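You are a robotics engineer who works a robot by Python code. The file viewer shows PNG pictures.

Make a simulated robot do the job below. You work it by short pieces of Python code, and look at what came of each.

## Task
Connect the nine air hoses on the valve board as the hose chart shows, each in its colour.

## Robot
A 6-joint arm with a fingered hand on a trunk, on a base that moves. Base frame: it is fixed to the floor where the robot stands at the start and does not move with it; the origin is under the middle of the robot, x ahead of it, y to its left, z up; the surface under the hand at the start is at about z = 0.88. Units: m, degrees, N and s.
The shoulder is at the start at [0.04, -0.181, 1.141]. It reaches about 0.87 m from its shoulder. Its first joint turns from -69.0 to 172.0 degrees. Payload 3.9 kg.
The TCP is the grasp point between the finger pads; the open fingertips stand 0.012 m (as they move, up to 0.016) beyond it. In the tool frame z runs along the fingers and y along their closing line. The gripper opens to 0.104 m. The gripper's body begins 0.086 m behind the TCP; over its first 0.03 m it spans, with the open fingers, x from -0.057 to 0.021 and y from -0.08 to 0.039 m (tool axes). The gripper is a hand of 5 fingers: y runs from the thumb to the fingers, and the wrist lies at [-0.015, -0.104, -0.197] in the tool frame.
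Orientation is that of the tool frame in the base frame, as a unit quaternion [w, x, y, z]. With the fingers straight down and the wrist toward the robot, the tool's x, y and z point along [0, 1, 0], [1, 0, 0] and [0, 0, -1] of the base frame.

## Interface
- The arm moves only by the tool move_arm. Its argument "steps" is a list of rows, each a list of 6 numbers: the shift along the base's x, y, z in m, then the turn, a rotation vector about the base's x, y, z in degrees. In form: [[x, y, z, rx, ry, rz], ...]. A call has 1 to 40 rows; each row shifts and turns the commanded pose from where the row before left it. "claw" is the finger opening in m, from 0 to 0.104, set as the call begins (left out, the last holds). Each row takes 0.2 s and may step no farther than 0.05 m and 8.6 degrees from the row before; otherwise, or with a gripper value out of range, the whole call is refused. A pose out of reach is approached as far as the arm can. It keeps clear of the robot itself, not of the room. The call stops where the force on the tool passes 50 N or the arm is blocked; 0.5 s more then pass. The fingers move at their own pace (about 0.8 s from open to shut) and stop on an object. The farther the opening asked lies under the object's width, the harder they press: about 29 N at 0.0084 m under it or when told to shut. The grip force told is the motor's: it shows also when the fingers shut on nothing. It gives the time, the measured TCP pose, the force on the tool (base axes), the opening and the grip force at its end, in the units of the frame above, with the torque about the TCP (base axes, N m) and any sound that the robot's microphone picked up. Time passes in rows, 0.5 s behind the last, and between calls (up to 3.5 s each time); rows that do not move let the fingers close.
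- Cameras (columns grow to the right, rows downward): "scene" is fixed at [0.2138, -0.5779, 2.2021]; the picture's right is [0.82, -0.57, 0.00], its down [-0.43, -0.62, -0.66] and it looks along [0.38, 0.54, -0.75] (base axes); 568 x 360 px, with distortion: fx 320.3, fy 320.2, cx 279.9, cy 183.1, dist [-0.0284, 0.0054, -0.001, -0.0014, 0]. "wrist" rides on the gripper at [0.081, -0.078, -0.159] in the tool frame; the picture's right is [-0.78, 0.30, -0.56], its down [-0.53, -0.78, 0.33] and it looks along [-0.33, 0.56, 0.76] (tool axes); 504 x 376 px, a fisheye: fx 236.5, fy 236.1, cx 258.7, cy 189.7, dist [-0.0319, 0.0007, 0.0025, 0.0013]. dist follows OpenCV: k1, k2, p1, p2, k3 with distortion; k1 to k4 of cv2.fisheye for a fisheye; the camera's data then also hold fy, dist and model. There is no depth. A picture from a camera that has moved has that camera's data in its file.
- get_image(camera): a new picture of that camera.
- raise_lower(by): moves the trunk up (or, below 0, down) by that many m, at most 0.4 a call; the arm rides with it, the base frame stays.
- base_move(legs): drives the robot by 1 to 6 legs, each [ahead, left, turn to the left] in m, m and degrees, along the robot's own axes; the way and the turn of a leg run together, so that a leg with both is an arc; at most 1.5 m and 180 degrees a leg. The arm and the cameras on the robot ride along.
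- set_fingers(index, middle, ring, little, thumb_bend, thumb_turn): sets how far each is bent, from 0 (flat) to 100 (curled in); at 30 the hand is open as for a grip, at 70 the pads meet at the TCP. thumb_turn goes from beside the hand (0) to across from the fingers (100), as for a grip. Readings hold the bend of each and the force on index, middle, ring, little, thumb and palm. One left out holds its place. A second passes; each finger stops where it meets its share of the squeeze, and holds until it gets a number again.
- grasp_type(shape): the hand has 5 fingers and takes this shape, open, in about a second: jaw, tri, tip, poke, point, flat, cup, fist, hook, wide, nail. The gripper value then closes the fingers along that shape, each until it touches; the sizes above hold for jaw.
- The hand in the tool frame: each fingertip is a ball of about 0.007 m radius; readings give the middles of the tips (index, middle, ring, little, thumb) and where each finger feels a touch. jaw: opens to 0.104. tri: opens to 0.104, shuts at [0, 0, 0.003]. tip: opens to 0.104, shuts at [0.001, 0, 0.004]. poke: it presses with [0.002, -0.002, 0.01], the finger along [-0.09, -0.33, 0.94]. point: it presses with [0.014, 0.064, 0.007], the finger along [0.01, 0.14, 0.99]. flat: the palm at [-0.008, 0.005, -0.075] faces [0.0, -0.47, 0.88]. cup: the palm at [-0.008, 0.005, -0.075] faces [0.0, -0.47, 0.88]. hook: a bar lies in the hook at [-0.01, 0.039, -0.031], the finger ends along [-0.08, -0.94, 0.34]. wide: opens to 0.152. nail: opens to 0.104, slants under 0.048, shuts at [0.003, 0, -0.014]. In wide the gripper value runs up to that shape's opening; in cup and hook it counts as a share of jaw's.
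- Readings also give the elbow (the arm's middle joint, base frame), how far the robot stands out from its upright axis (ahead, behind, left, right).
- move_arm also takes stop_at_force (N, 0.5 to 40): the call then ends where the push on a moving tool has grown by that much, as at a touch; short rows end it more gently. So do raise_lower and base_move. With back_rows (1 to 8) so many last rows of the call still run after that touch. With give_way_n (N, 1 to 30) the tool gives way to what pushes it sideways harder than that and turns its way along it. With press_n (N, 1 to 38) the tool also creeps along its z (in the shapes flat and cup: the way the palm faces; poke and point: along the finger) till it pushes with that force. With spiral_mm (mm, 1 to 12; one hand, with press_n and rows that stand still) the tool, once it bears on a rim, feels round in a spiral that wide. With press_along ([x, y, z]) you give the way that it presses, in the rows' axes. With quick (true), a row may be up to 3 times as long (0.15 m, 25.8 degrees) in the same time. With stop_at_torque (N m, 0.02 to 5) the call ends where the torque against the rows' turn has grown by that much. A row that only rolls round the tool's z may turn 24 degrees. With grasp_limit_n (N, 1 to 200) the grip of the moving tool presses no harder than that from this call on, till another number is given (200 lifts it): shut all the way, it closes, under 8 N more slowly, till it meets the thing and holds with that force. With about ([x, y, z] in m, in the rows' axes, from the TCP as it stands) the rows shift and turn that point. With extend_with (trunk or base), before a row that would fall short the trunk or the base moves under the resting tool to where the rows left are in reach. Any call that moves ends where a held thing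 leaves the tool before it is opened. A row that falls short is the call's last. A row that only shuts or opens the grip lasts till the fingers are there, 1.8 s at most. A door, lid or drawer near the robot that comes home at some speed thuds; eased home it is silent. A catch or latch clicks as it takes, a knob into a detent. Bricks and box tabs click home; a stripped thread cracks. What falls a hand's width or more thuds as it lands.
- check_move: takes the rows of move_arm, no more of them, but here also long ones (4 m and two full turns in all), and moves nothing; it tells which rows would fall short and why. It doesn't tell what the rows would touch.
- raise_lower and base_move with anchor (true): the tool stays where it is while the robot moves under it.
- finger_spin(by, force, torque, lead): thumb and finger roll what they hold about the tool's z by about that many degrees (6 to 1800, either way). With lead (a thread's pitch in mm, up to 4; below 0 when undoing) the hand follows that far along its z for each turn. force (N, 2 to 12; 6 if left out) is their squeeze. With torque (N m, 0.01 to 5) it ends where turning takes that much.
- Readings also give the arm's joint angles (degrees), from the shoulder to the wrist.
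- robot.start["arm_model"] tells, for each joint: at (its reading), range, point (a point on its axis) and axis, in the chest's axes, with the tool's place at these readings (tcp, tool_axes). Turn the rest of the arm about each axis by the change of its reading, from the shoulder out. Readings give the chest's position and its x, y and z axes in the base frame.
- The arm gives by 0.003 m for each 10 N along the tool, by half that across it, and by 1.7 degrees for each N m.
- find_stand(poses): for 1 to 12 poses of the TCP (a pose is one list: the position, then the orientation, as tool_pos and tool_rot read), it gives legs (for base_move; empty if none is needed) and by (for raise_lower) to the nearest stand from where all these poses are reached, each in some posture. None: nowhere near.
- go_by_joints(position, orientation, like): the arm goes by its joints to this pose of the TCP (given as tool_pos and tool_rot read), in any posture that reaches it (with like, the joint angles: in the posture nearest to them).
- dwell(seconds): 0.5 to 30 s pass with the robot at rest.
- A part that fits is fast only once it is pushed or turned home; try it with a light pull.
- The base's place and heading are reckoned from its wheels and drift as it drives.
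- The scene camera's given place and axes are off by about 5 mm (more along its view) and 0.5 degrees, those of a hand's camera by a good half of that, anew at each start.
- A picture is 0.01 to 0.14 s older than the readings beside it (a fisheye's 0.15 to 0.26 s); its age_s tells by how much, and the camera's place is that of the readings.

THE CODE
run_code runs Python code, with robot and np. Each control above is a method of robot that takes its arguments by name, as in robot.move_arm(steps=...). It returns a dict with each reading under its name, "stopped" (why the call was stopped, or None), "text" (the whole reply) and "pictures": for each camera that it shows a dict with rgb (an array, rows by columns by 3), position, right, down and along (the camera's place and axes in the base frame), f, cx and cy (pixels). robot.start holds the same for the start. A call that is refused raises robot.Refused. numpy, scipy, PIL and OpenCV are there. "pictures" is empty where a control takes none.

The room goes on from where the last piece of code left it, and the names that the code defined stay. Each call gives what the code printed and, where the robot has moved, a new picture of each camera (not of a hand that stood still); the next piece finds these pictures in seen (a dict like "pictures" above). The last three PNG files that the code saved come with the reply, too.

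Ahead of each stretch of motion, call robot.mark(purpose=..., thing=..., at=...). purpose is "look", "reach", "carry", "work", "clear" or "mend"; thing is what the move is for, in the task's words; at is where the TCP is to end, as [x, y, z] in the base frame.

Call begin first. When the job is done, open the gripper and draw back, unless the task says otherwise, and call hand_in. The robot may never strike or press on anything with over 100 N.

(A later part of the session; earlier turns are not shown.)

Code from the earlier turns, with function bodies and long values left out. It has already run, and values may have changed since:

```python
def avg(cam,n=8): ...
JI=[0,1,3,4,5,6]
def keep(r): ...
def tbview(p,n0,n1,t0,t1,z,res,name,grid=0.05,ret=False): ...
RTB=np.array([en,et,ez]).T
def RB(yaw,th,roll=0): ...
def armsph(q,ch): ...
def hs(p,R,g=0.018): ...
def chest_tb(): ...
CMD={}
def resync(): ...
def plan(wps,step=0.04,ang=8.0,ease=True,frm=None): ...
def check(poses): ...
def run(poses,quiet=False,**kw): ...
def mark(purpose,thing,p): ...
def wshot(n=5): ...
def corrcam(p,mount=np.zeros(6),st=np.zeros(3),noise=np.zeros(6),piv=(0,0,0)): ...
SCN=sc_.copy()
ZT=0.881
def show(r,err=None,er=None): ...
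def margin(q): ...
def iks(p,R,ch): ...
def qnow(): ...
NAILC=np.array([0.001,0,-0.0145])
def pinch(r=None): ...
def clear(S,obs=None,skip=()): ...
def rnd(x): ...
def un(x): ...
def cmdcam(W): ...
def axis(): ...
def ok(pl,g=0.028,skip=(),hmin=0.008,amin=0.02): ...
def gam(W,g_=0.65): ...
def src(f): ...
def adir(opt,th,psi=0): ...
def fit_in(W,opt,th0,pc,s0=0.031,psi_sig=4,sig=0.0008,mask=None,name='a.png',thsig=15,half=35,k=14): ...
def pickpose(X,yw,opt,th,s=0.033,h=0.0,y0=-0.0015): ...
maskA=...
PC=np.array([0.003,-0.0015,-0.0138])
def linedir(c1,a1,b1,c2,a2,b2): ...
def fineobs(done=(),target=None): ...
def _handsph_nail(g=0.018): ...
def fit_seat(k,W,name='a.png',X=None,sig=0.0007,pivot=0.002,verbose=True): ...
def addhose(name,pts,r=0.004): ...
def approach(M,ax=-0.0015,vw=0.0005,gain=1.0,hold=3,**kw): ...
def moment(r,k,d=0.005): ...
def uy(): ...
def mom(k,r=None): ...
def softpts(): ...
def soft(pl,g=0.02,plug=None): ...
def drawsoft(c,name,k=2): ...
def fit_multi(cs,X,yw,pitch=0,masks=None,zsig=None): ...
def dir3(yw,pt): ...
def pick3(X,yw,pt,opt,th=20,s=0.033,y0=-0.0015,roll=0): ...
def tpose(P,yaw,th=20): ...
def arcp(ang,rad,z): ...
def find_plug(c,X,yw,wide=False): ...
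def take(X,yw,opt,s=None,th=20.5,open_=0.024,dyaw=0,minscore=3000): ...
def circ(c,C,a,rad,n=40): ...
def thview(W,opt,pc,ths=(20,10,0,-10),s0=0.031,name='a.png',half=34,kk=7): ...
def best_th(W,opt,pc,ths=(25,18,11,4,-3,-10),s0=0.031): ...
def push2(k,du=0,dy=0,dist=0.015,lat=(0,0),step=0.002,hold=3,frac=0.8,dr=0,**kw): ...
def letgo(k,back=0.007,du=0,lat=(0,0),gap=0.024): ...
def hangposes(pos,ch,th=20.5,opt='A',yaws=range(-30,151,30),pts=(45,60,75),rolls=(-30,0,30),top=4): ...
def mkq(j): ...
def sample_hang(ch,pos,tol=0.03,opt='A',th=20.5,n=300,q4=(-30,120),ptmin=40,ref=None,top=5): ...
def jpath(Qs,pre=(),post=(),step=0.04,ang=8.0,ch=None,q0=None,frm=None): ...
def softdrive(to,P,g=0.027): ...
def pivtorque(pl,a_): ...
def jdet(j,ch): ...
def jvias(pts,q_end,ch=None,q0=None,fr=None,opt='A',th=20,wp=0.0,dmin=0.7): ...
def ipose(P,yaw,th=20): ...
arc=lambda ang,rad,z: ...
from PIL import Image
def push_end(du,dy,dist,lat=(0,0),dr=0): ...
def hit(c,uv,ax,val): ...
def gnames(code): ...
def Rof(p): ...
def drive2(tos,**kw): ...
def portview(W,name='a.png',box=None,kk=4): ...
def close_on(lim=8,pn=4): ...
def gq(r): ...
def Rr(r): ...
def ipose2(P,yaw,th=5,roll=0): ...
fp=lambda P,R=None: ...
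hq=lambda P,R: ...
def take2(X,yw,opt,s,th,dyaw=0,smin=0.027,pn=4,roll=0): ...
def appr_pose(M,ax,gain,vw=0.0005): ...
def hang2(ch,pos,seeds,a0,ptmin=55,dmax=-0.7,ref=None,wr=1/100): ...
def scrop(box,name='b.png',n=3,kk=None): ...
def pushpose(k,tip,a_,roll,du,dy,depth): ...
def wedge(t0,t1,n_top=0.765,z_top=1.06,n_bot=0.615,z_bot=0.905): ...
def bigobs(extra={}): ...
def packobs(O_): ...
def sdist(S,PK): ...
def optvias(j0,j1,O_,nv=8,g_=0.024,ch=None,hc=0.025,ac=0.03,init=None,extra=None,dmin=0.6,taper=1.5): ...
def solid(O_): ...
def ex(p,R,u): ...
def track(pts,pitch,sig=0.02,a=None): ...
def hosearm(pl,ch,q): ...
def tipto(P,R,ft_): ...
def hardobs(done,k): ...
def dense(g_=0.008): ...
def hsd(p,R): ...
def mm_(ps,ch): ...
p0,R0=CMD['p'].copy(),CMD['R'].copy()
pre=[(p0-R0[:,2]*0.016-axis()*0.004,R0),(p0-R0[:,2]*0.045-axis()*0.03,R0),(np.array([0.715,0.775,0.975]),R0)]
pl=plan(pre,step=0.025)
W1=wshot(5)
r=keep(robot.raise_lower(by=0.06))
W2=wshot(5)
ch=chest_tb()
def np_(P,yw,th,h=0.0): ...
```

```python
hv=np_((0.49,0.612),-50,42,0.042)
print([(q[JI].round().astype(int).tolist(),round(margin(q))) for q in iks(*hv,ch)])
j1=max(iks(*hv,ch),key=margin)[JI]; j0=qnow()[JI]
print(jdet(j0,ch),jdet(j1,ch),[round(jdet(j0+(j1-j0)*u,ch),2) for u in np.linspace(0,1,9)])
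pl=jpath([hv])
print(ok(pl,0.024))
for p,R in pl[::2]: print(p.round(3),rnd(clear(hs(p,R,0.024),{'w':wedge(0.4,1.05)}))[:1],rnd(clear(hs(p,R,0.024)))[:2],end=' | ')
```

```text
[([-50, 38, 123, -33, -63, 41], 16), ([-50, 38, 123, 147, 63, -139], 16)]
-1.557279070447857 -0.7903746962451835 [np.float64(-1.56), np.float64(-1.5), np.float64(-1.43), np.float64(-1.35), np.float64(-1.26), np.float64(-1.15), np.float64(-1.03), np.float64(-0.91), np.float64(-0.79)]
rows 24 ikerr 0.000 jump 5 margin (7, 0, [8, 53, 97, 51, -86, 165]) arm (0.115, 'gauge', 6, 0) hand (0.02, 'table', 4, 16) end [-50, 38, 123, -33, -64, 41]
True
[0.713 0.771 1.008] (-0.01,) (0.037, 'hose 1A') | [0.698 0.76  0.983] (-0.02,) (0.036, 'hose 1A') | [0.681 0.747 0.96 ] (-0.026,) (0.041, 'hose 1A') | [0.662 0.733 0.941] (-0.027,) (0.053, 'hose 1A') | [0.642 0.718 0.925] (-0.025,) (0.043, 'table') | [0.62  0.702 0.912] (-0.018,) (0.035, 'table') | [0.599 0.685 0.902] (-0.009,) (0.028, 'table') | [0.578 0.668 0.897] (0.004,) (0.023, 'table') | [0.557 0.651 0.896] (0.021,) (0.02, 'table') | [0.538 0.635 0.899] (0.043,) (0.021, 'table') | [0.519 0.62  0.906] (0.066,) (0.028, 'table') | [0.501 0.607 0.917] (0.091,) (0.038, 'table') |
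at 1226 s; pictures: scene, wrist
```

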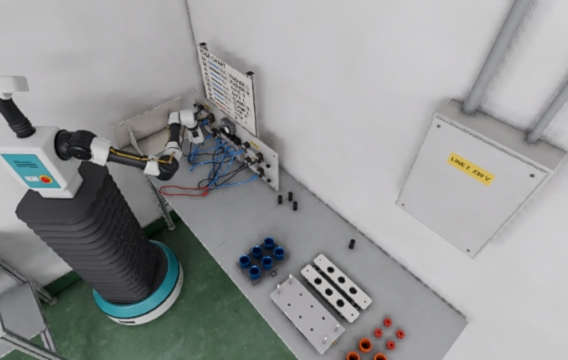

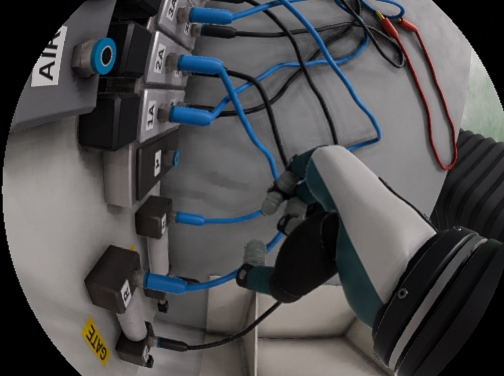

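```python
a0=adir('B',42)
O_=solid(bigobs({'wedge':wedge(0.4,1.05,n_top=0.765,z_top=1.04,n_bot=0.555,z_bot=0.91)}))
tr=track([CMD['p']+CMD['R']@PC,(0.63,0.725,1.025),(0.535,0.66,0.985),hv[0]+hv[1]@PC],[-90]*4,sig=0.015)
V=optvias(j0,j1,O_,nv=7,g_=0.024,hc=0.02,extra=tr)
pl=jpath(V+[hv])
print(ok(pl,0.024))
for p,R in pl[::2]: print((p+R@PC).round(3),rnd(clear(hs(p,R,0.024),{'w':O_['wedge']}))[:1],end=' | ')
```

```text
cost 10.2 [[0, 55, 109, 40, -91, 154], [-16, 53, 122, 13, -94, 121], [-31, 47, 128, -10, -88, 89], [-44, 41, 126, -27, -73, 57]]
rows 24 ikerr 0.000 jump 6 margin (5, 0, [8, 54, 99, 51, -87, 167]) arm (0.123, 'gauge', 6, 0) hand (0.04, 'hose GATE R', 5, 0) end [-50, 38, 123, -33, -63, 41]
True
[0.708 0.762 1.027] (-0.006,) | [0.689 0.754 1.03 ] (0.007,) | [0.669 0.745 1.029] (0.017,) | [0.649 0.734 1.026] (0.026,) | [0.629 0.723 1.021] (0.035,) | [0.607 0.709 1.014] (0.043,) | [0.584 0.694 1.005] (0.049,) | [0.562 0.679 0.995] (0.053,) | [0.541 0.662 0.981] (0.053,) | [0.523 0.647 0.967] (0.05,) | [0.507 0.631 0.949] (0.043,) | [0.492 0.616 0.932] (0.037,) |
at 1226 s; pictures: scene, wrist
```

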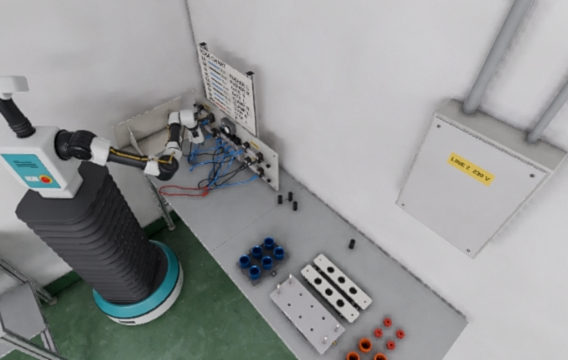

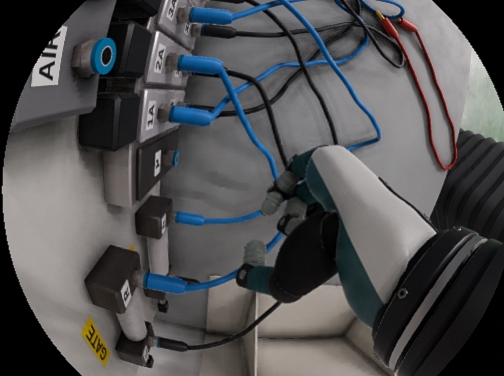

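```python
mark('reach','red hose',hv[0]); r=run(pl)
W=wshot(5); c=cmdcam(W)
Image.fromarray(gam(c,0.7)['rgb'].astype(np.uint8)).resize((1008,752),Image.LANCZOS).save('b.png')
tbview(gam(c,0.7),0.42,0.66,0.44,0.68,ZT+0.003,0.00025,'a.png',grid=0.02); print(c['position']@RTB)
```

```text
t 1231.4 stop: None | tcp [0.4957 0.604  0.922 ] err mm [-2.2 -1.   2.1] [-0.1 -0.   0. ] | F [-0.2 -0.1  0.7] gap 0.0232 grip 0.0 ff [0.1, 0.1, 0.0, 0.1, 0.0, 0.1]
[0.33255931 0.68108184 0.98405835]
at 1231 s; pictures: scene, wrist, b.png, a.png
```

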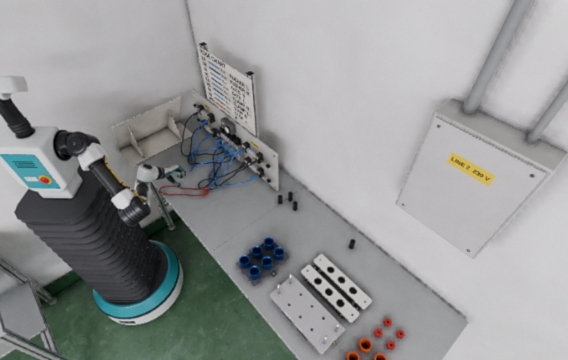

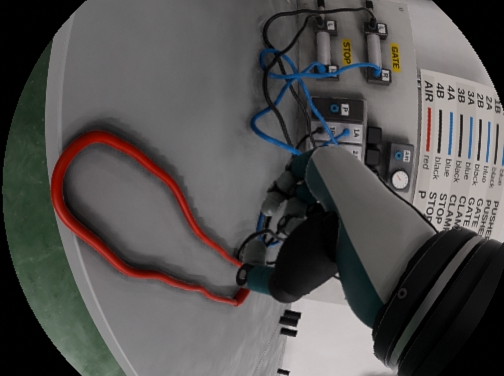

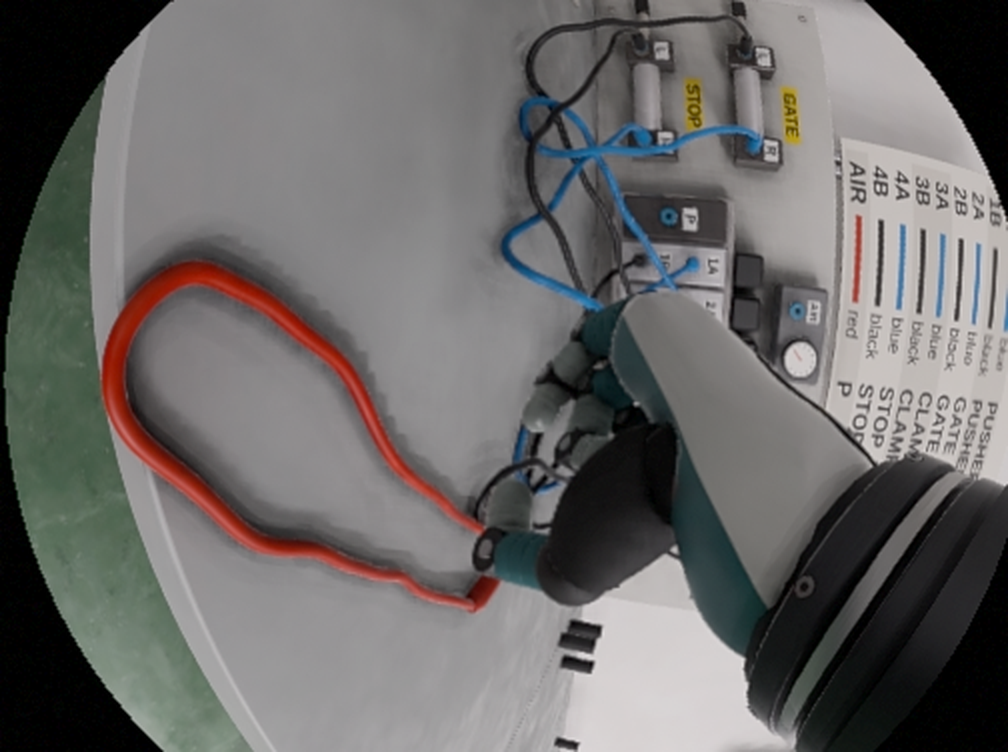

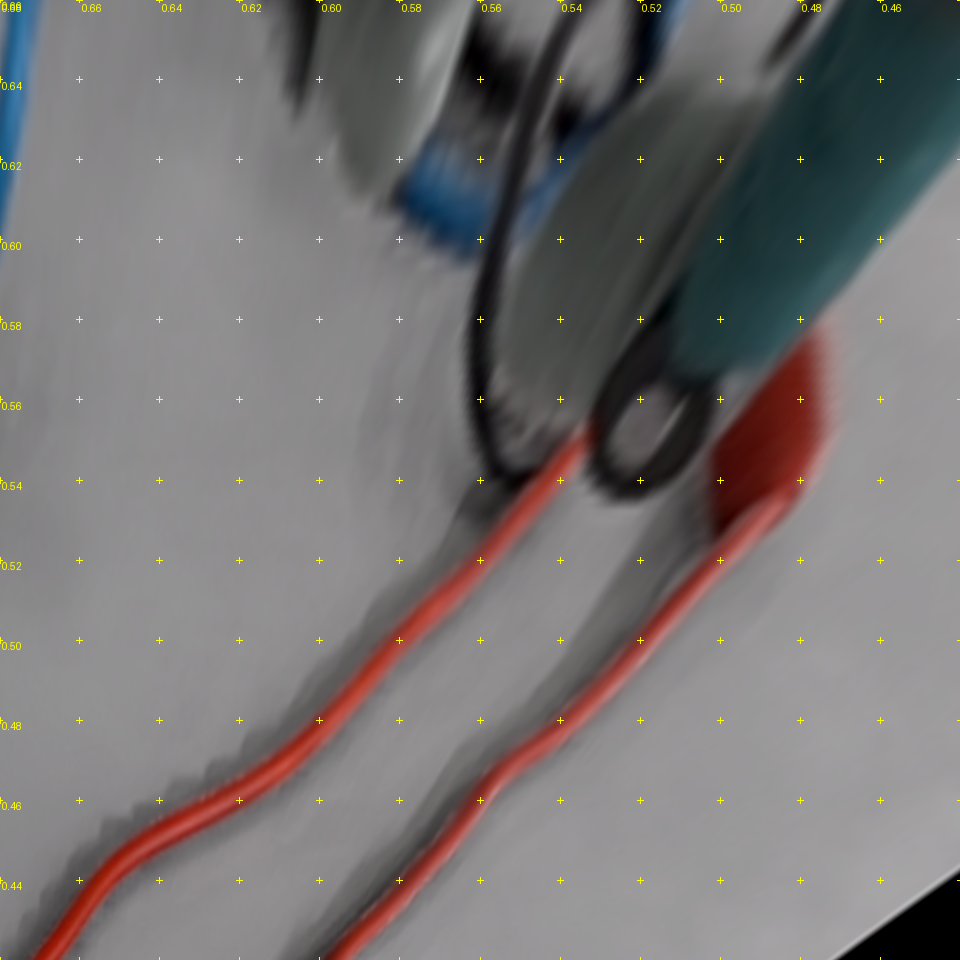

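```python
P0=(0.501,0.579)
pl=plan([np_((0.498,0.586),-47,42,0.022),np_(P0,-46,42,0.003)],step=0.018,ang=7)
if ok(pl,0.024,skip=('table',),hmin=0.003):
    mark('reach','red hose',pl[-1][0]); r=run(pl,hold=1)
    W=wshot(3); c=cmdcam(W)
    Image.fromarray(gam(c,0.7)['rgb'].astype(np.uint8)).crop((170,140,330,300)).resize((800,800),Image.LANCZOS).save('b.png')
    print(r['fingertips'], (CMD['p']+CMD['R']@NAILC).round(4))
```

```text
rows 5 ikerr 0.000 jump 5 margin (11, 2, [-55, 46, 117, -36, -57, 53]) arm (0.316, 'cardface', 6, 0) hand (0.21, 'hose 3B', 10, 4) end [-54, 43, 113, -39, -52, 54]
t 1233.4 stop: None | tcp [0.5081 0.5729 0.8849] err mm [-1.2  0.4  4. ] [ 0.3 -0.2 -0.1] | F [-0.6  0.2 -0.2] gap 0.0232 grip 0.1 ff [0.1, 0.0, 0.0, 0.0, 0.1, 0.1]
[[0.0017, 0.0186, -0.0141], [-0.0092, -0.0046, -0.0467], [-0.025, -0.0072, -0.0554], [-0.0361, -0.008, -0.0616], [0.0026, -0.0189, -0.0152]] [0.5017 0.5801 0.8922]
at 1233 s; pictures: scene, wrist, b.png
```

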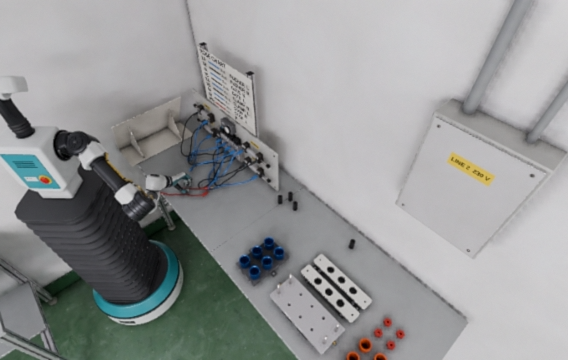

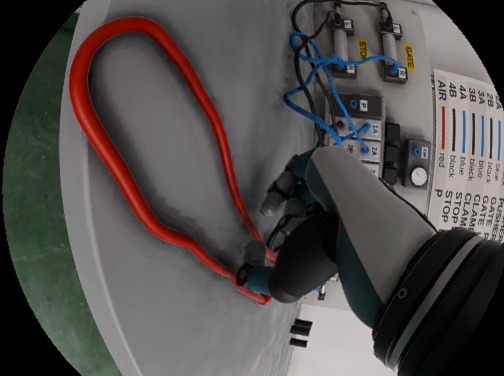

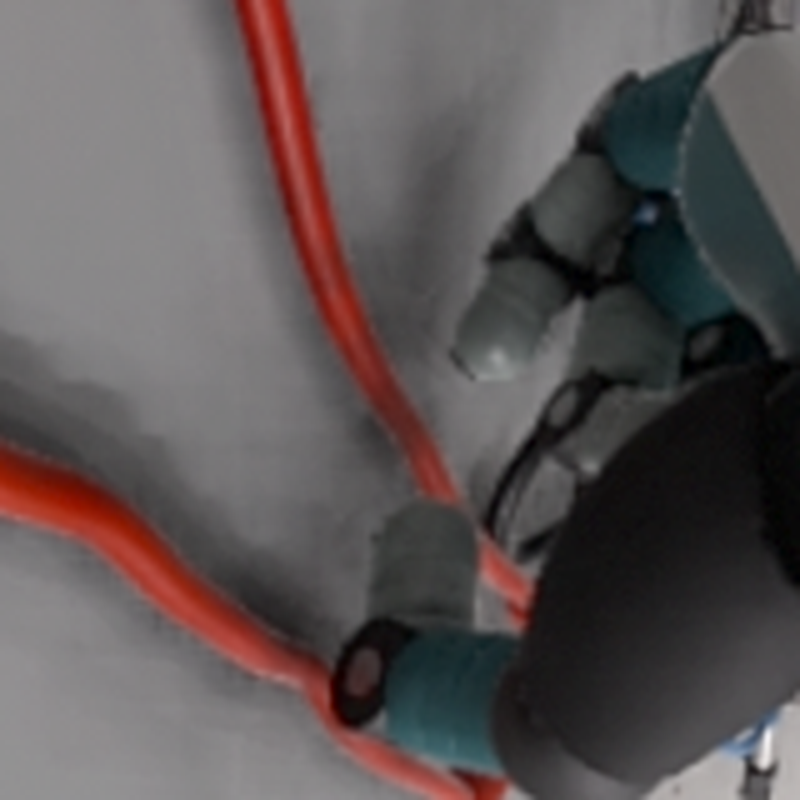

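```python
r=run([],hold=4,press_n=3,press_along=[0,0,-1]); print('pinch z %.4f'%(CMD['p']+CMD['R']@NAILC)[2])
if (CMD['p']+CMD['R']@NAILC)[2]<ZT+0.0095 and r['finger forces'][0]+r['finger forces'][4]>1.0:
    r=run([],hold=5,claw=0.0,grasp_limit_n=4,press_n=2,press_along=[0,0,-1]); print(gq(r),r['touch'],r['fingertips'][0],r['fingertips'][4],'pinch z %.4f'%(CMD['p']+CMD['R']@NAILC)[2])
W=wshot(3); c=cmdcam(W)
Image.fromarray(gam(c,0.7)['rgb'].astype(np.uint8)).crop((200,170,310,280)).resize((880,880),Image.LANCZOS).save('b.png')
```

```text
t 1234.6 stop: None | tcp [0.5091 0.5735 0.8801] err mm [ 0.1  0.9 -2. ] [ 0.2 -0.1 -0.1] | F [ 0.3 -0.2  0.9] gap 0.0232 grip 0.0 ff [0.1, 0.1, 0.0, 0.0, 0.0, 0.0]
    {'mean force': [-0.1, 0.11, -0.16]}
pinch z 0.8902
at 1235 s; pictures: scene, wrist, b.png
```

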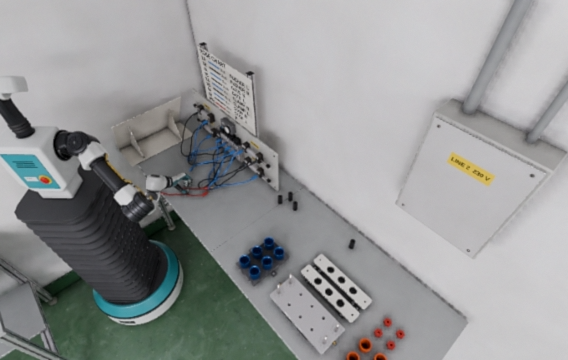

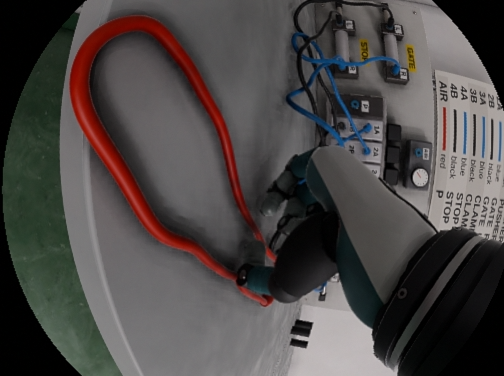

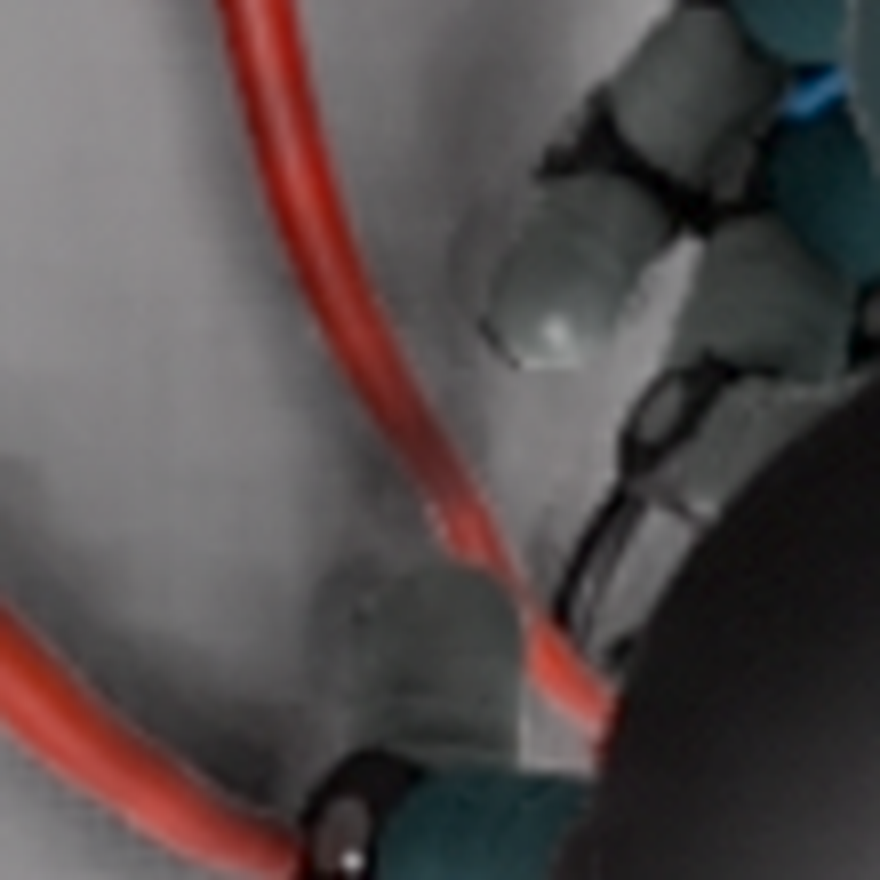

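```python
r=run([],hold=4,press_n=3,press_along=[0,0,-1]); print('pinch z %.4f'%(CMD['p']+CMD['R']@NAILC)[2])
if r['finger forces'][0]+r['finger forces'][4]>0.8:
    r=run([],hold=5,claw=0.0,grasp_limit_n=4,press_n=2,press_along=[0,0,-1]); print(gq(r),r['touch'],r['fingertips'][0],r['fingertips'][4],'pinch z %.4f'%(CMD['p']+CMD['R']@NAILC)[2])
W=wshot(3); c=cmdcam(W)
Image.fromarray(gam(c,0.7)['rgb'].astype(np.uint8)).crop((200,170,310,280)).resize((880,880),Image.LANCZOS).save('b.png')
```

```text
t 1235.6 stop: None | tcp [0.5082 0.5739 0.8779] err mm [-0.9  0.4 -2.2] [-0.1 -0.  -0.2] | F [ 0.2 -0.1  3.3] gap 0.0234 grip 0.1 ff [2.0, 0.0, 0.0, 0.1, 0.4, 0.0]
    {'mean force': [0.09, 0.12, 1.17], 'touch': [[0.0058, 0.0161, -0.0065], None, None, None, [0.0072, -0.0143, -0.0082]]}
pinch z 0.8880
t 1237.2 stop: None | tcp [0.5082 0.5746 0.8807] err mm [-0.   0.7  2.8] [-0.1  0.1  0.2] | F [0.6 1.  3.4] gap 0.004 grip 3.9 ff [2.5, 0.1, 0.0, 0.0, 0.1, 0.1]
    {'mean force': [0.43, 0.39, 2.78], 'touch': [[0.0081, -0.0019, -0.0081], None, None, None, None]}
None [[0.0081, -0.0019, -0.0081], None, None, None, None] [0.0037, 0.0033, -0.0137] [0.0019, -0.0175, -0.015] pinch z 0.8908
at 1238 s; pictures: scene, wrist, b.png
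```

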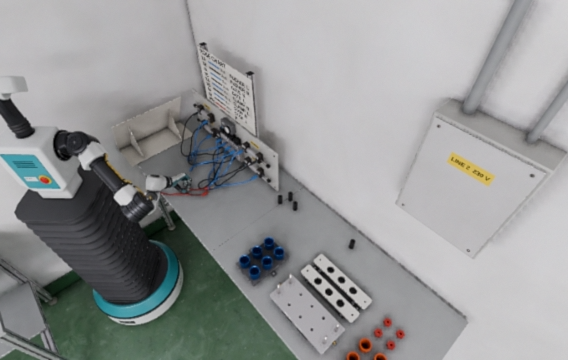

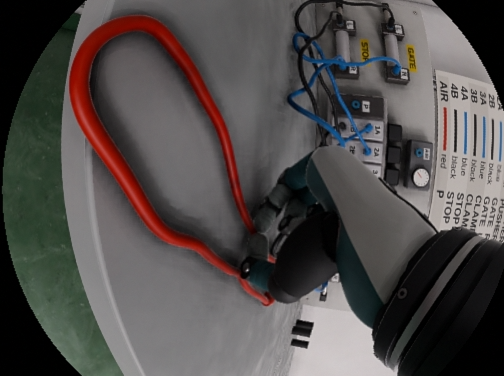

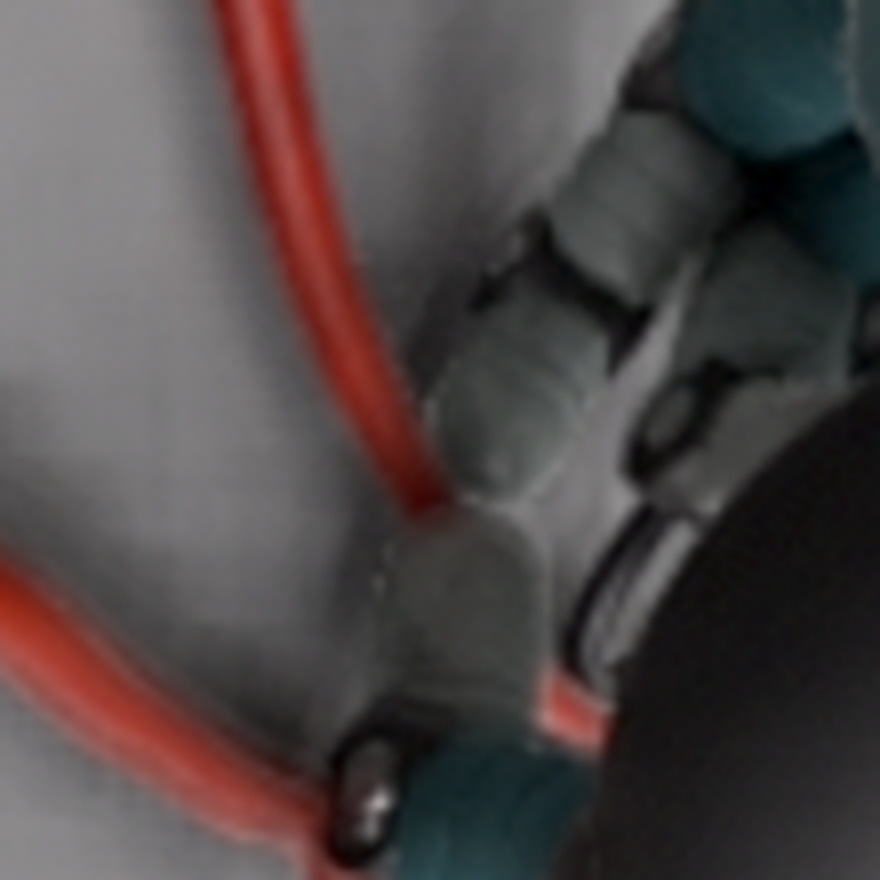

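```python
p0,R0=CMD['p'].copy(),CMD['R'].copy(); d=np.array([-0.066,0.086,0])
plA=plan([(p0+d,R0)],step=0.016)
if ok(plA,0.01,skip=('table',),hmin=0.003):
    mark('work','red hose',plA[-1][0])
    r=run(plA[:3],press_n=2,press_along=[0,0,-1]); print(gq(r),r['touch'],r['fingertips'][0],r['fingertips'][4],'pinch',(CMD['p']+CMD['R']@NAILC).round(4))
W=wshot(3); c=cmdcam(W)
Image.fromarray(gam(c,0.7)['rgb'].astype(np.uint8)).resize((1008,752),Image.LANCZOS).save('b.png')
S=corrcam(avg('scene',6),SCN); tbview(gam(S,0.7),0.34,0.7,0.4,0.8,ZT+0.005,0.0005,'a.png')
```

```text
rows 8 ikerr 0.000 jump 5 margin (10, 7, [-42, 9, 118, -47, -51, 21]) arm (0.262, 'cardfoot', 7, 7) hand (0.216, 'hose 3B', 10, 0) end [-42, 9, 118, -47, -51, 21]
t 1238.8 stop: None | tcp [0.4845 0.6059 0.8811] err mm [ 0.8 -0.7  0.4] [-0.  0.  0.] | F [0.2 1.  1.6] gap 0.0 grip 2.5 ff [0.8, 0.0, 0.1, 0.1, 0.1, 0.1]
    {'touch': [[0.0071, 0.0049, -0.0075], None, None, None, None]}
None [[0.0071, 0.0049, -0.0075], None, None, None, None] [0.0049, 0.0018, -0.0143] [0.0029, -0.0122, -0.0146] pinch [0.4772 0.6134 0.8912]
at 1239 s; pictures: scene, wrist, b.png, a.png
```

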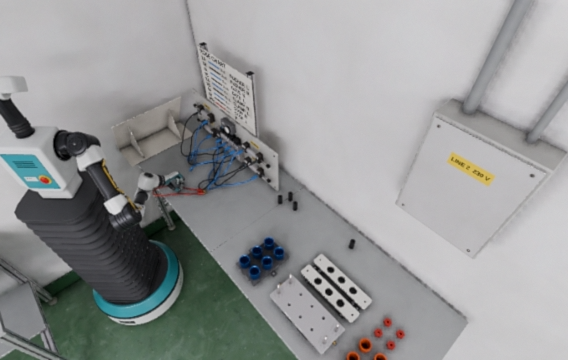

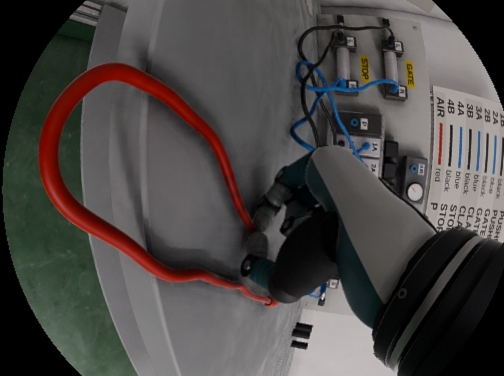

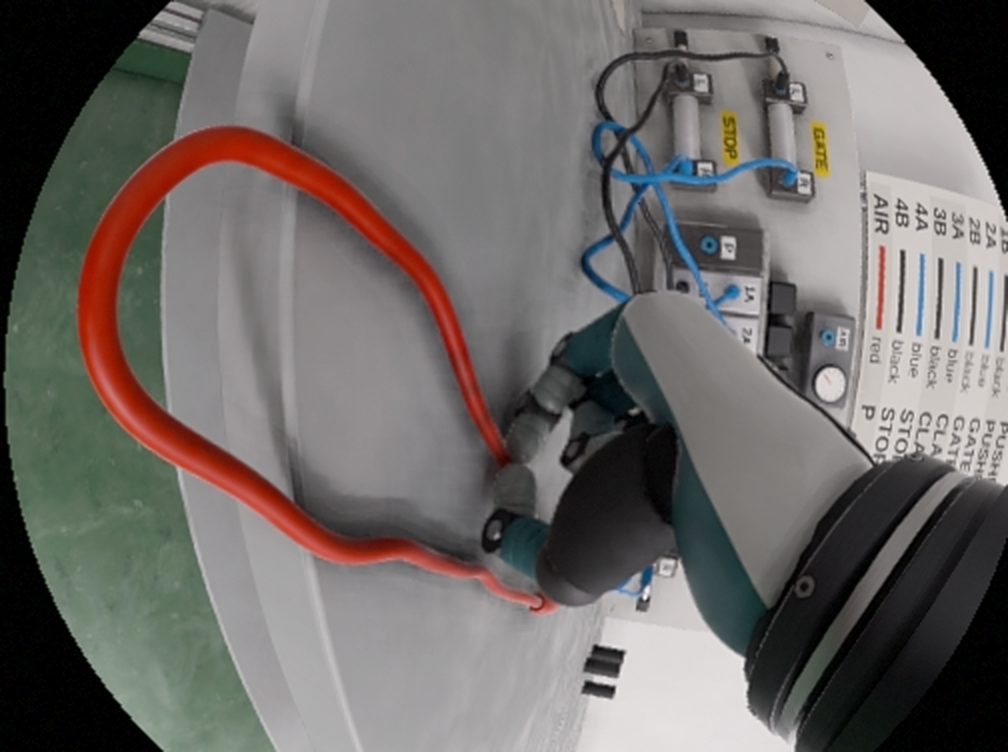

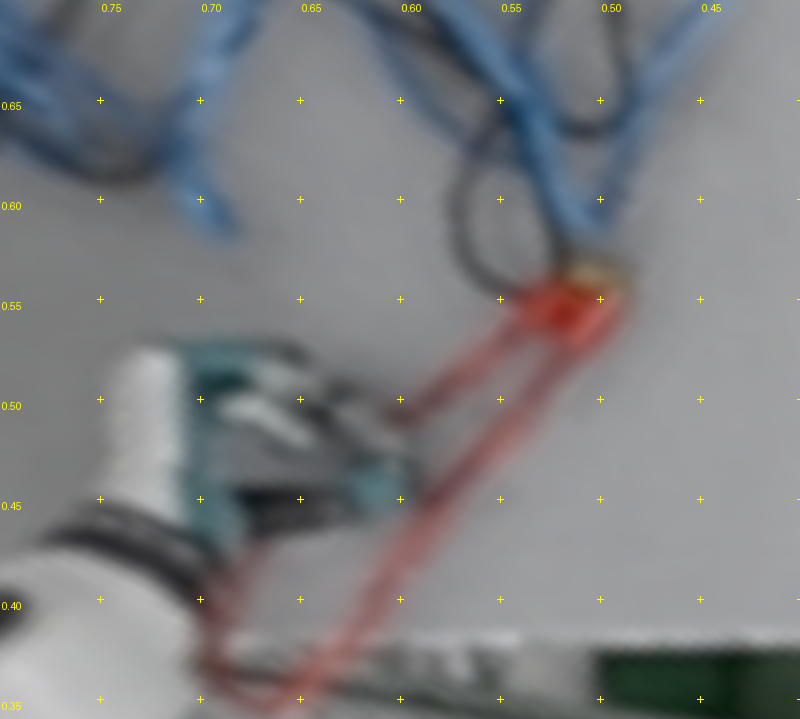

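```python
p0,R0=CMD['p'].copy(),CMD['R'].copy(); d=np.array([-0.03,0.06,0])
plA=plan([(p0+d,R0)],step=0.016)
if ok(plA,0.01,skip=('table',),hmin=0.003):
    mark('work','red hose',plA[-1][0])
    r=run(plA,press_n=2,press_along=[0,0,-1]); print(gq(r),r.get('touch'),r['fingertips'][0],r['fingertips'][4],'pinch',(CMD['p']+CMD['R']@NAILC).round(4))
W=wshot(3); c=cmdcam(W)
Image.fromarray(gam(c,0.7)['rgb'].astype(np.uint8)).resize((1008,752),Image.LANCZOS).save('b.png')
S=corrcam(avg('scene',6),SCN); tbview(gam(S,0.7),0.30,0.7,0.4,0.8,ZT+0.005,0.0005,'a.png')
```

```text
rows 6 ikerr 0.000 jump 4 margin (11, 5, [-39, 10, 118, -45, -52, 20]) arm (0.254, 'cardfoot', 7, 5) hand (0.215, 'cardfoot', 3, 5) end [-39, 10, 118, -45, -52, 20]
t 1240.5 stop: None | tcp [0.4537 0.6658 0.8801] err mm [-0.8 -0.1 -1. ] [ 0.  -0.  -0.1] | F [ 0.4 -0.9  3.3] gap 0.0 grip 3.0 ff [2.9, 0.0, 0.0, 0.0, 0.2, 0.0]
    {'touch': [[0.0082, 0.0015, -0.0072], None, None, None, None]}
None [[0.0082, 0.0015, -0.0072], None, None, None, None] [0.0049, 0.0018, -0.0143] [0.0029, -0.0122, -0.0146] pinch [0.4464 0.6733 0.8902]
at 1241 s; pictures: scene, wrist, b.png, a.png
```

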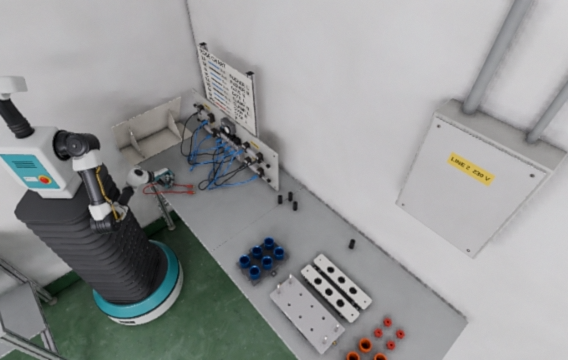

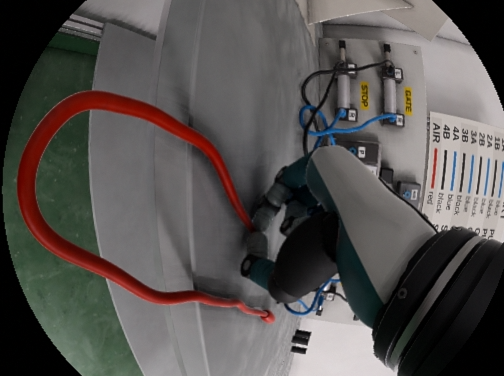

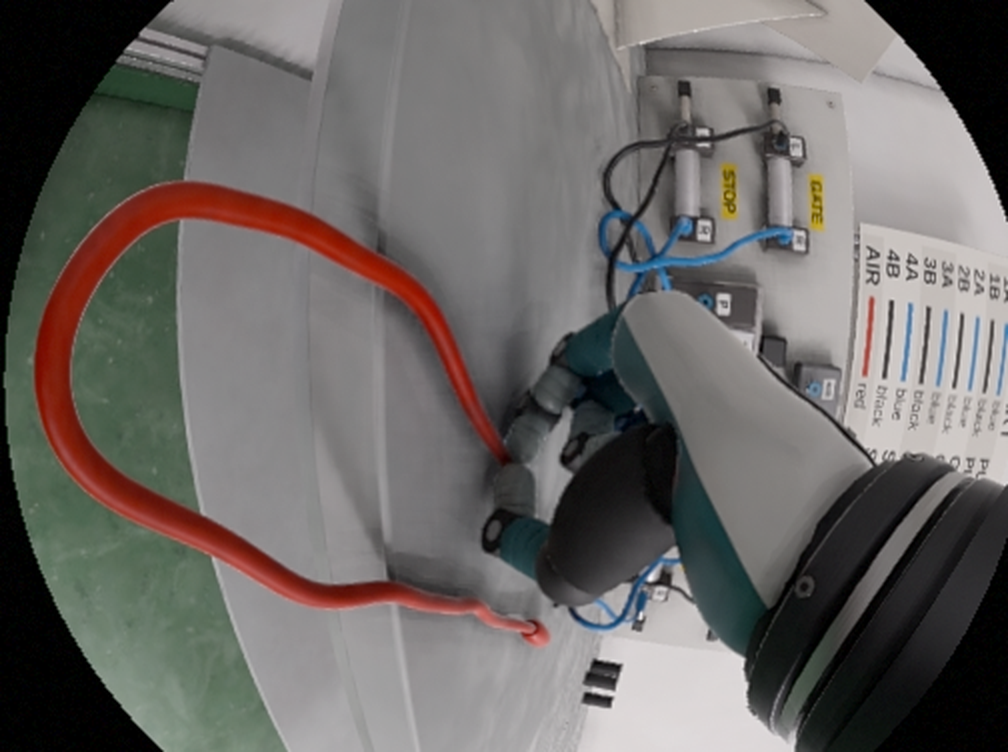

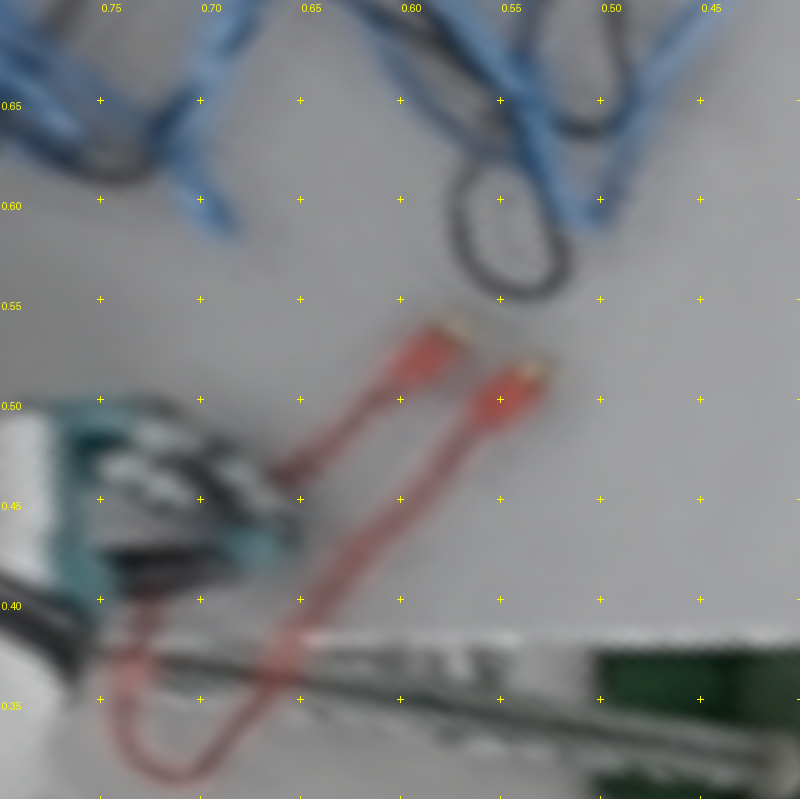

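```python
X=np.array([0.517,0.587,ZT+0.007]); yw=-50
p0,R0=CMD['p'].copy(),CMD['R'].copy()
pe=pickpose(X,yw,'B',43,s=0.040,h=0.022)
pl=plan([(p0+[0.001,-0.001,0.008],R0),(0.5*(p0+pe[0])+[0,0,0.012],R0),pe],step=0.02)
if ok(pl,0.024,skip=('table',),hmin=0.003):
    mark('reach','red hose plug',pl[-1][0]); r=run(pl,hold=1,claw=0.024)
    W=wshot(5); c=cmdcam(W)
    Image.fromarray(gam(c,0.7)['rgb'].astype(np.uint8)).crop((170,160,330,320)).resize((800,800),Image.LANCZOS).save('b.png')
    tbview(gam(c,0.6),X[0]-0.06,X[0]+0.06,X[1]-0.06,X[1]+0.06,ZT+0.007,0.0002,'a.png',grid=0.02)
    b=find_plug(c,X,yw,wide=True)
```

```text
rows 7 ikerr 0.000 jump 6 margin (12, 0, [-40, 11, 119, -44, -53, 19]) arm (0.259, 'cardfoot', 7, 0) hand (0.2, 'hose 3B', 1, 6) end [-49, 41, 116, -33, -59, 45]
t 1242.6 stop: None | tcp [0.5178 0.5874 0.902 ] err mm [-0.1 -0.8  1.9] [-0.3 -0.1  0.3] | F [-0.5 -0.6  0.4] gap 0.0248 grip 0.0 ff [0.0, 0.0, 0.0, 0.1, 0.1, 0.1]
plug [0.5125 0.5921 0.888 ] yaw -43.8 score 2918
at 1243 s; pictures: scene, wrist, b.png, a.png
```

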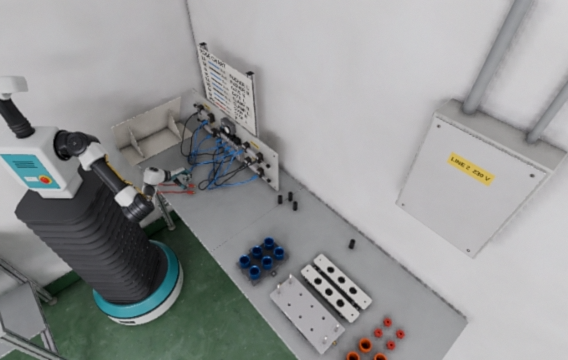

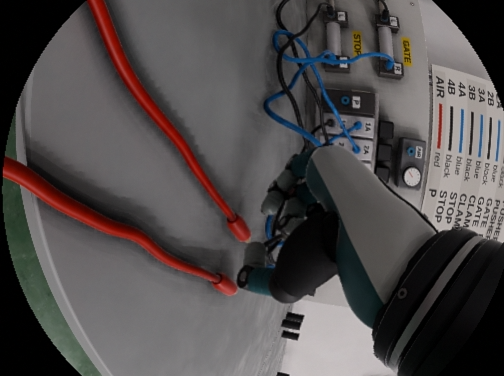

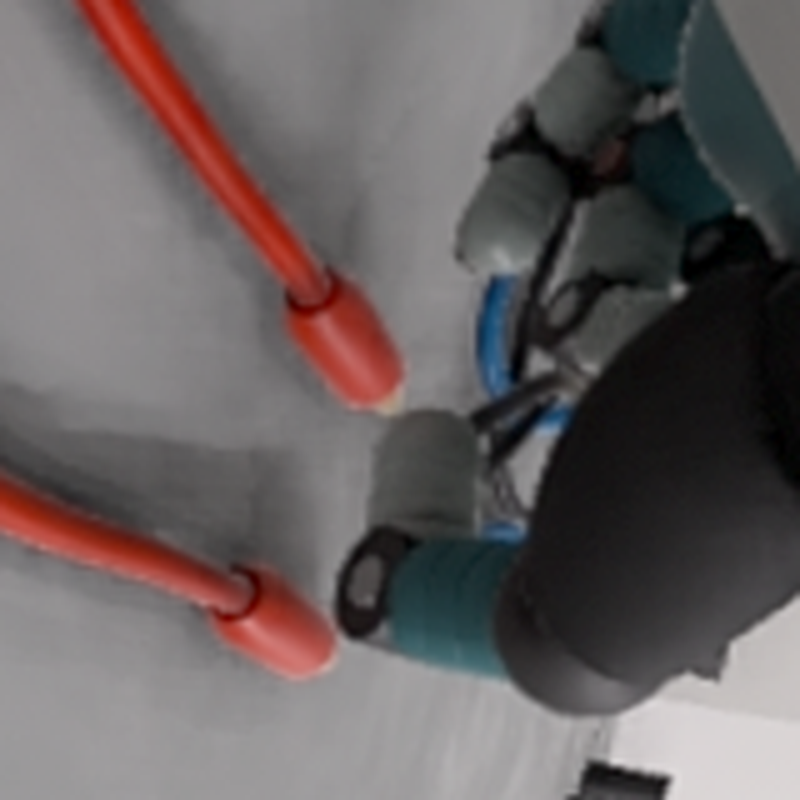

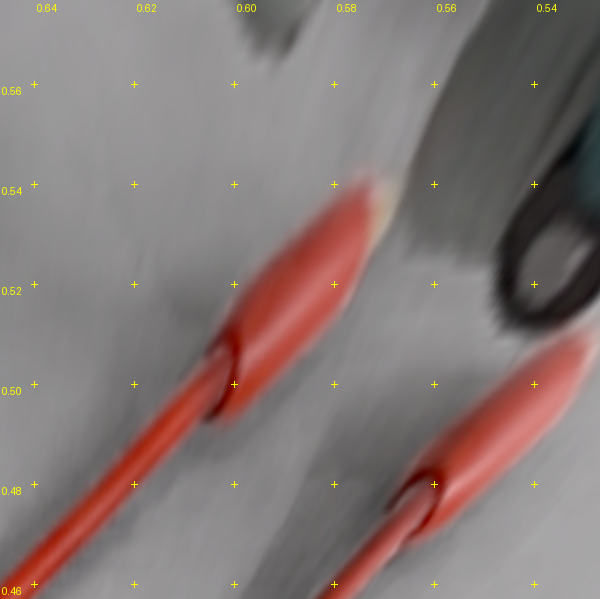

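```python
X=np.array([0.5135,0.5912,ZT+0.007]); yw=-45
mark('reach','red hose plug',pickpose(X,yw,'B',44)[0])
r=take2(X,yw,'B',0.034,44,pn=5)
W=wshot(4); c=cmdcam(W)
Image.fromarray(gam(c,0.7)['rgb'].astype(np.uint8)).crop((200,180,310,290)).resize((880,880),Image.LANCZOS).save('a.png')
```

```text
rows 3 ikerr 0.000 jump 3 margin (14, 0, [-52, 43, 116, -36, -56, 48]) arm (0.32, 'cardrib', 6, 2) hand (0.202, 'hose 3A', 10, 0) end [-49, 39, 112, -39, -52, 46]
t 1243.9 stop: None | tcp [0.5176 0.5877 0.8813] err mm [-1.  -0.4  0. ] [-0.2  0.1  0.3] | F [0.9 0.3 3. ] gap 0.0249 grip 0.1 ff [0.0, 0.0, 0.1, 0.1, 1.6, 0.0]
    {'touch': [None, None, None, None, [-0.0006, -0.0469, -0.0119]]}
plug [0.5159 0.5902 0.888 ] yaw -40.4 score 2508
s 0.0366 lat -0.0007
t 1245.4 stop: None | tcp [0.5185 0.5878 0.8798] err mm None None | F [-1.   0.8  4.4] gap 0.0253 grip 0.0 ff [0.1, 0.0, 0.1, 0.1, 3.0, 0.0]
    {'mean force': [-0.12, 0.6, 2.32], 'touch': [None, None, None, None, [-0.0005, -0.0476, -0.013]]}
pinch z 0.8895
t 1247.4 stop: None | tcp [0.5188 0.5882 0.8794] err mm [ 0.2  0.4 -0.4] [ 0.1 -0.1 -0.1] | F [ 0.5 -0.3  5.8] gap 0.0114 grip 8.7 ff [9.0, 0.0, 0.0, 0.0, 7.3, 0.0]
    {'mean force': [0.56, 0.09, 4.5], 'touch': [[0.0034, 0.006, -0.0106], None, None, None, [0.0034, -0.0069, -0.0104]]}
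1247.4 gap 11.4 F 9.0 | tipz -15.5 -15.9 touchz -10.6 -10.4 dy 12.9 tips dy 24.6
at 1247 s; pictures: scene, wrist, b.png, a.png
```

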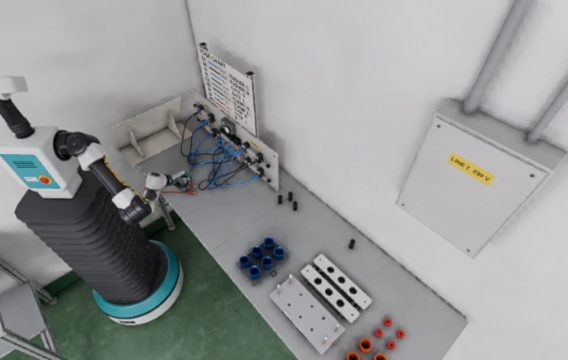

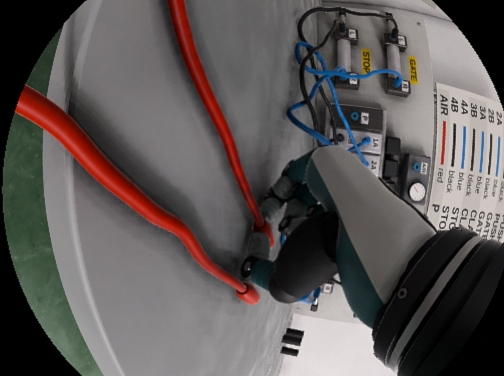

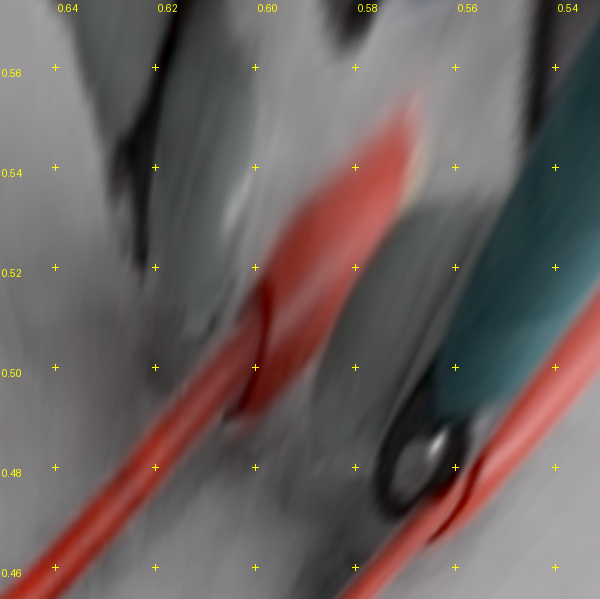

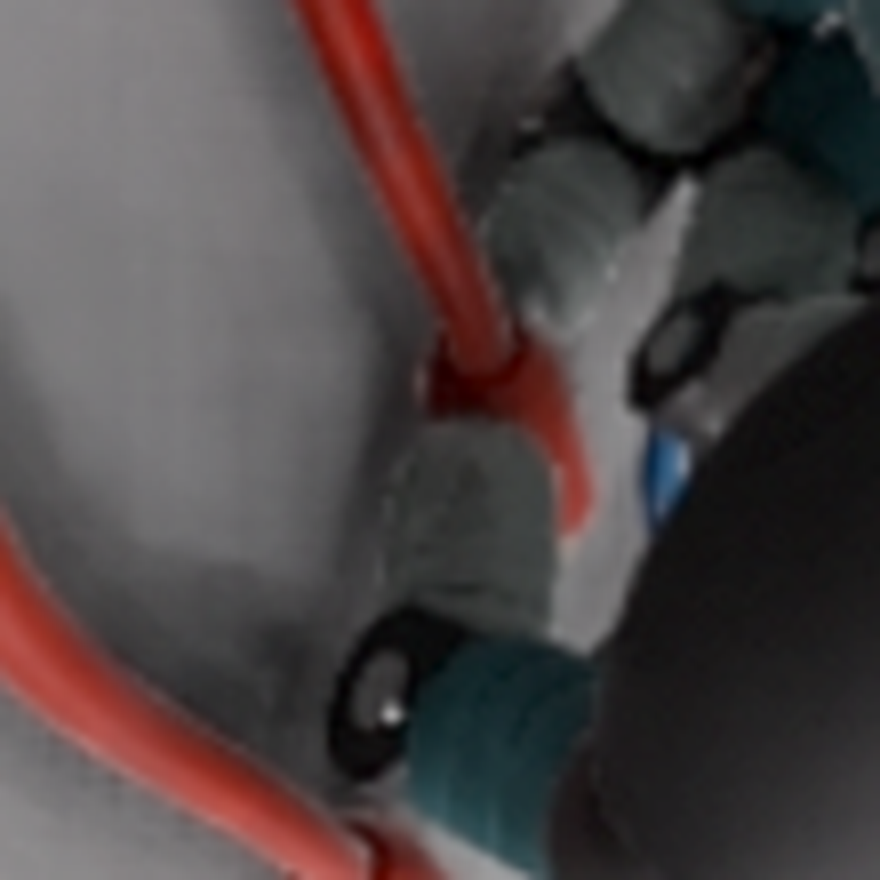

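```python
p0,R0=CMD['p'].copy(),CMD['R'].copy()
mark('carry','red hose plug',p0+[0,0,0.022])
r=run(plan([(p0+[-0.001,0.004,0.022],R0)],step=0.008),hold=1); print(gq(r),r['touch'],r['fingertips'][0],r['fingertips'][4])
W=wshot(5); c=cmdcam(W)
Image.fromarray(gam(c,0.7)['rgb'].astype(np.uint8)).crop((200,180,310,290)).resize((880,880),Image.LANCZOS).save('b.png')
tip,a_=fit_in(W,'B',42,pinch(),s0=0.034,mask=maskA)
```

```text
t 1248.7 stop: None | tcp [0.5162 0.5912 0.9   ] err mm [-1.6 -1.  -1.4] [0. 0. 0.] | F [ 0.3  0.2 -0.2] gap 0.0097 grip 3.4 ff [2.9, 0.0, 0.0, 0.0, 2.9, 0.1]
    {'touch': [[0.0019, 0.0061, -0.0141], None, None, None, [0.0025, -0.0072, -0.0123]]}
1248.7 gap 9.7 F 2.9 | tipz -13.9 -15.9 touchz -14.1 -12.3 dy 13.3 tips dy 24.3 [[0.0019, 0.0061, -0.0141], None, None, None, [0.0025, -0.0072, -0.0123]] [0.0026, 0.011, -0.0139] [0.0017, -0.0133, -0.0159]
  th 40.4 psi 3.1 off -0.7 -0.5 s 39.0 tip [-27.    1.1  12.6] score 2201
  th 40.6 psi 2.7 off -0.4 -0.9 s 38.1 tip [-26.5   0.4  11.8] score 2182
  th 40.8 psi 0.5 off 0.5 -0.1 s 35.8 tip [-25.2  -0.4   9.9] score 2003
at 1249 s; pictures: scene, wrist, b.png, a.png
```

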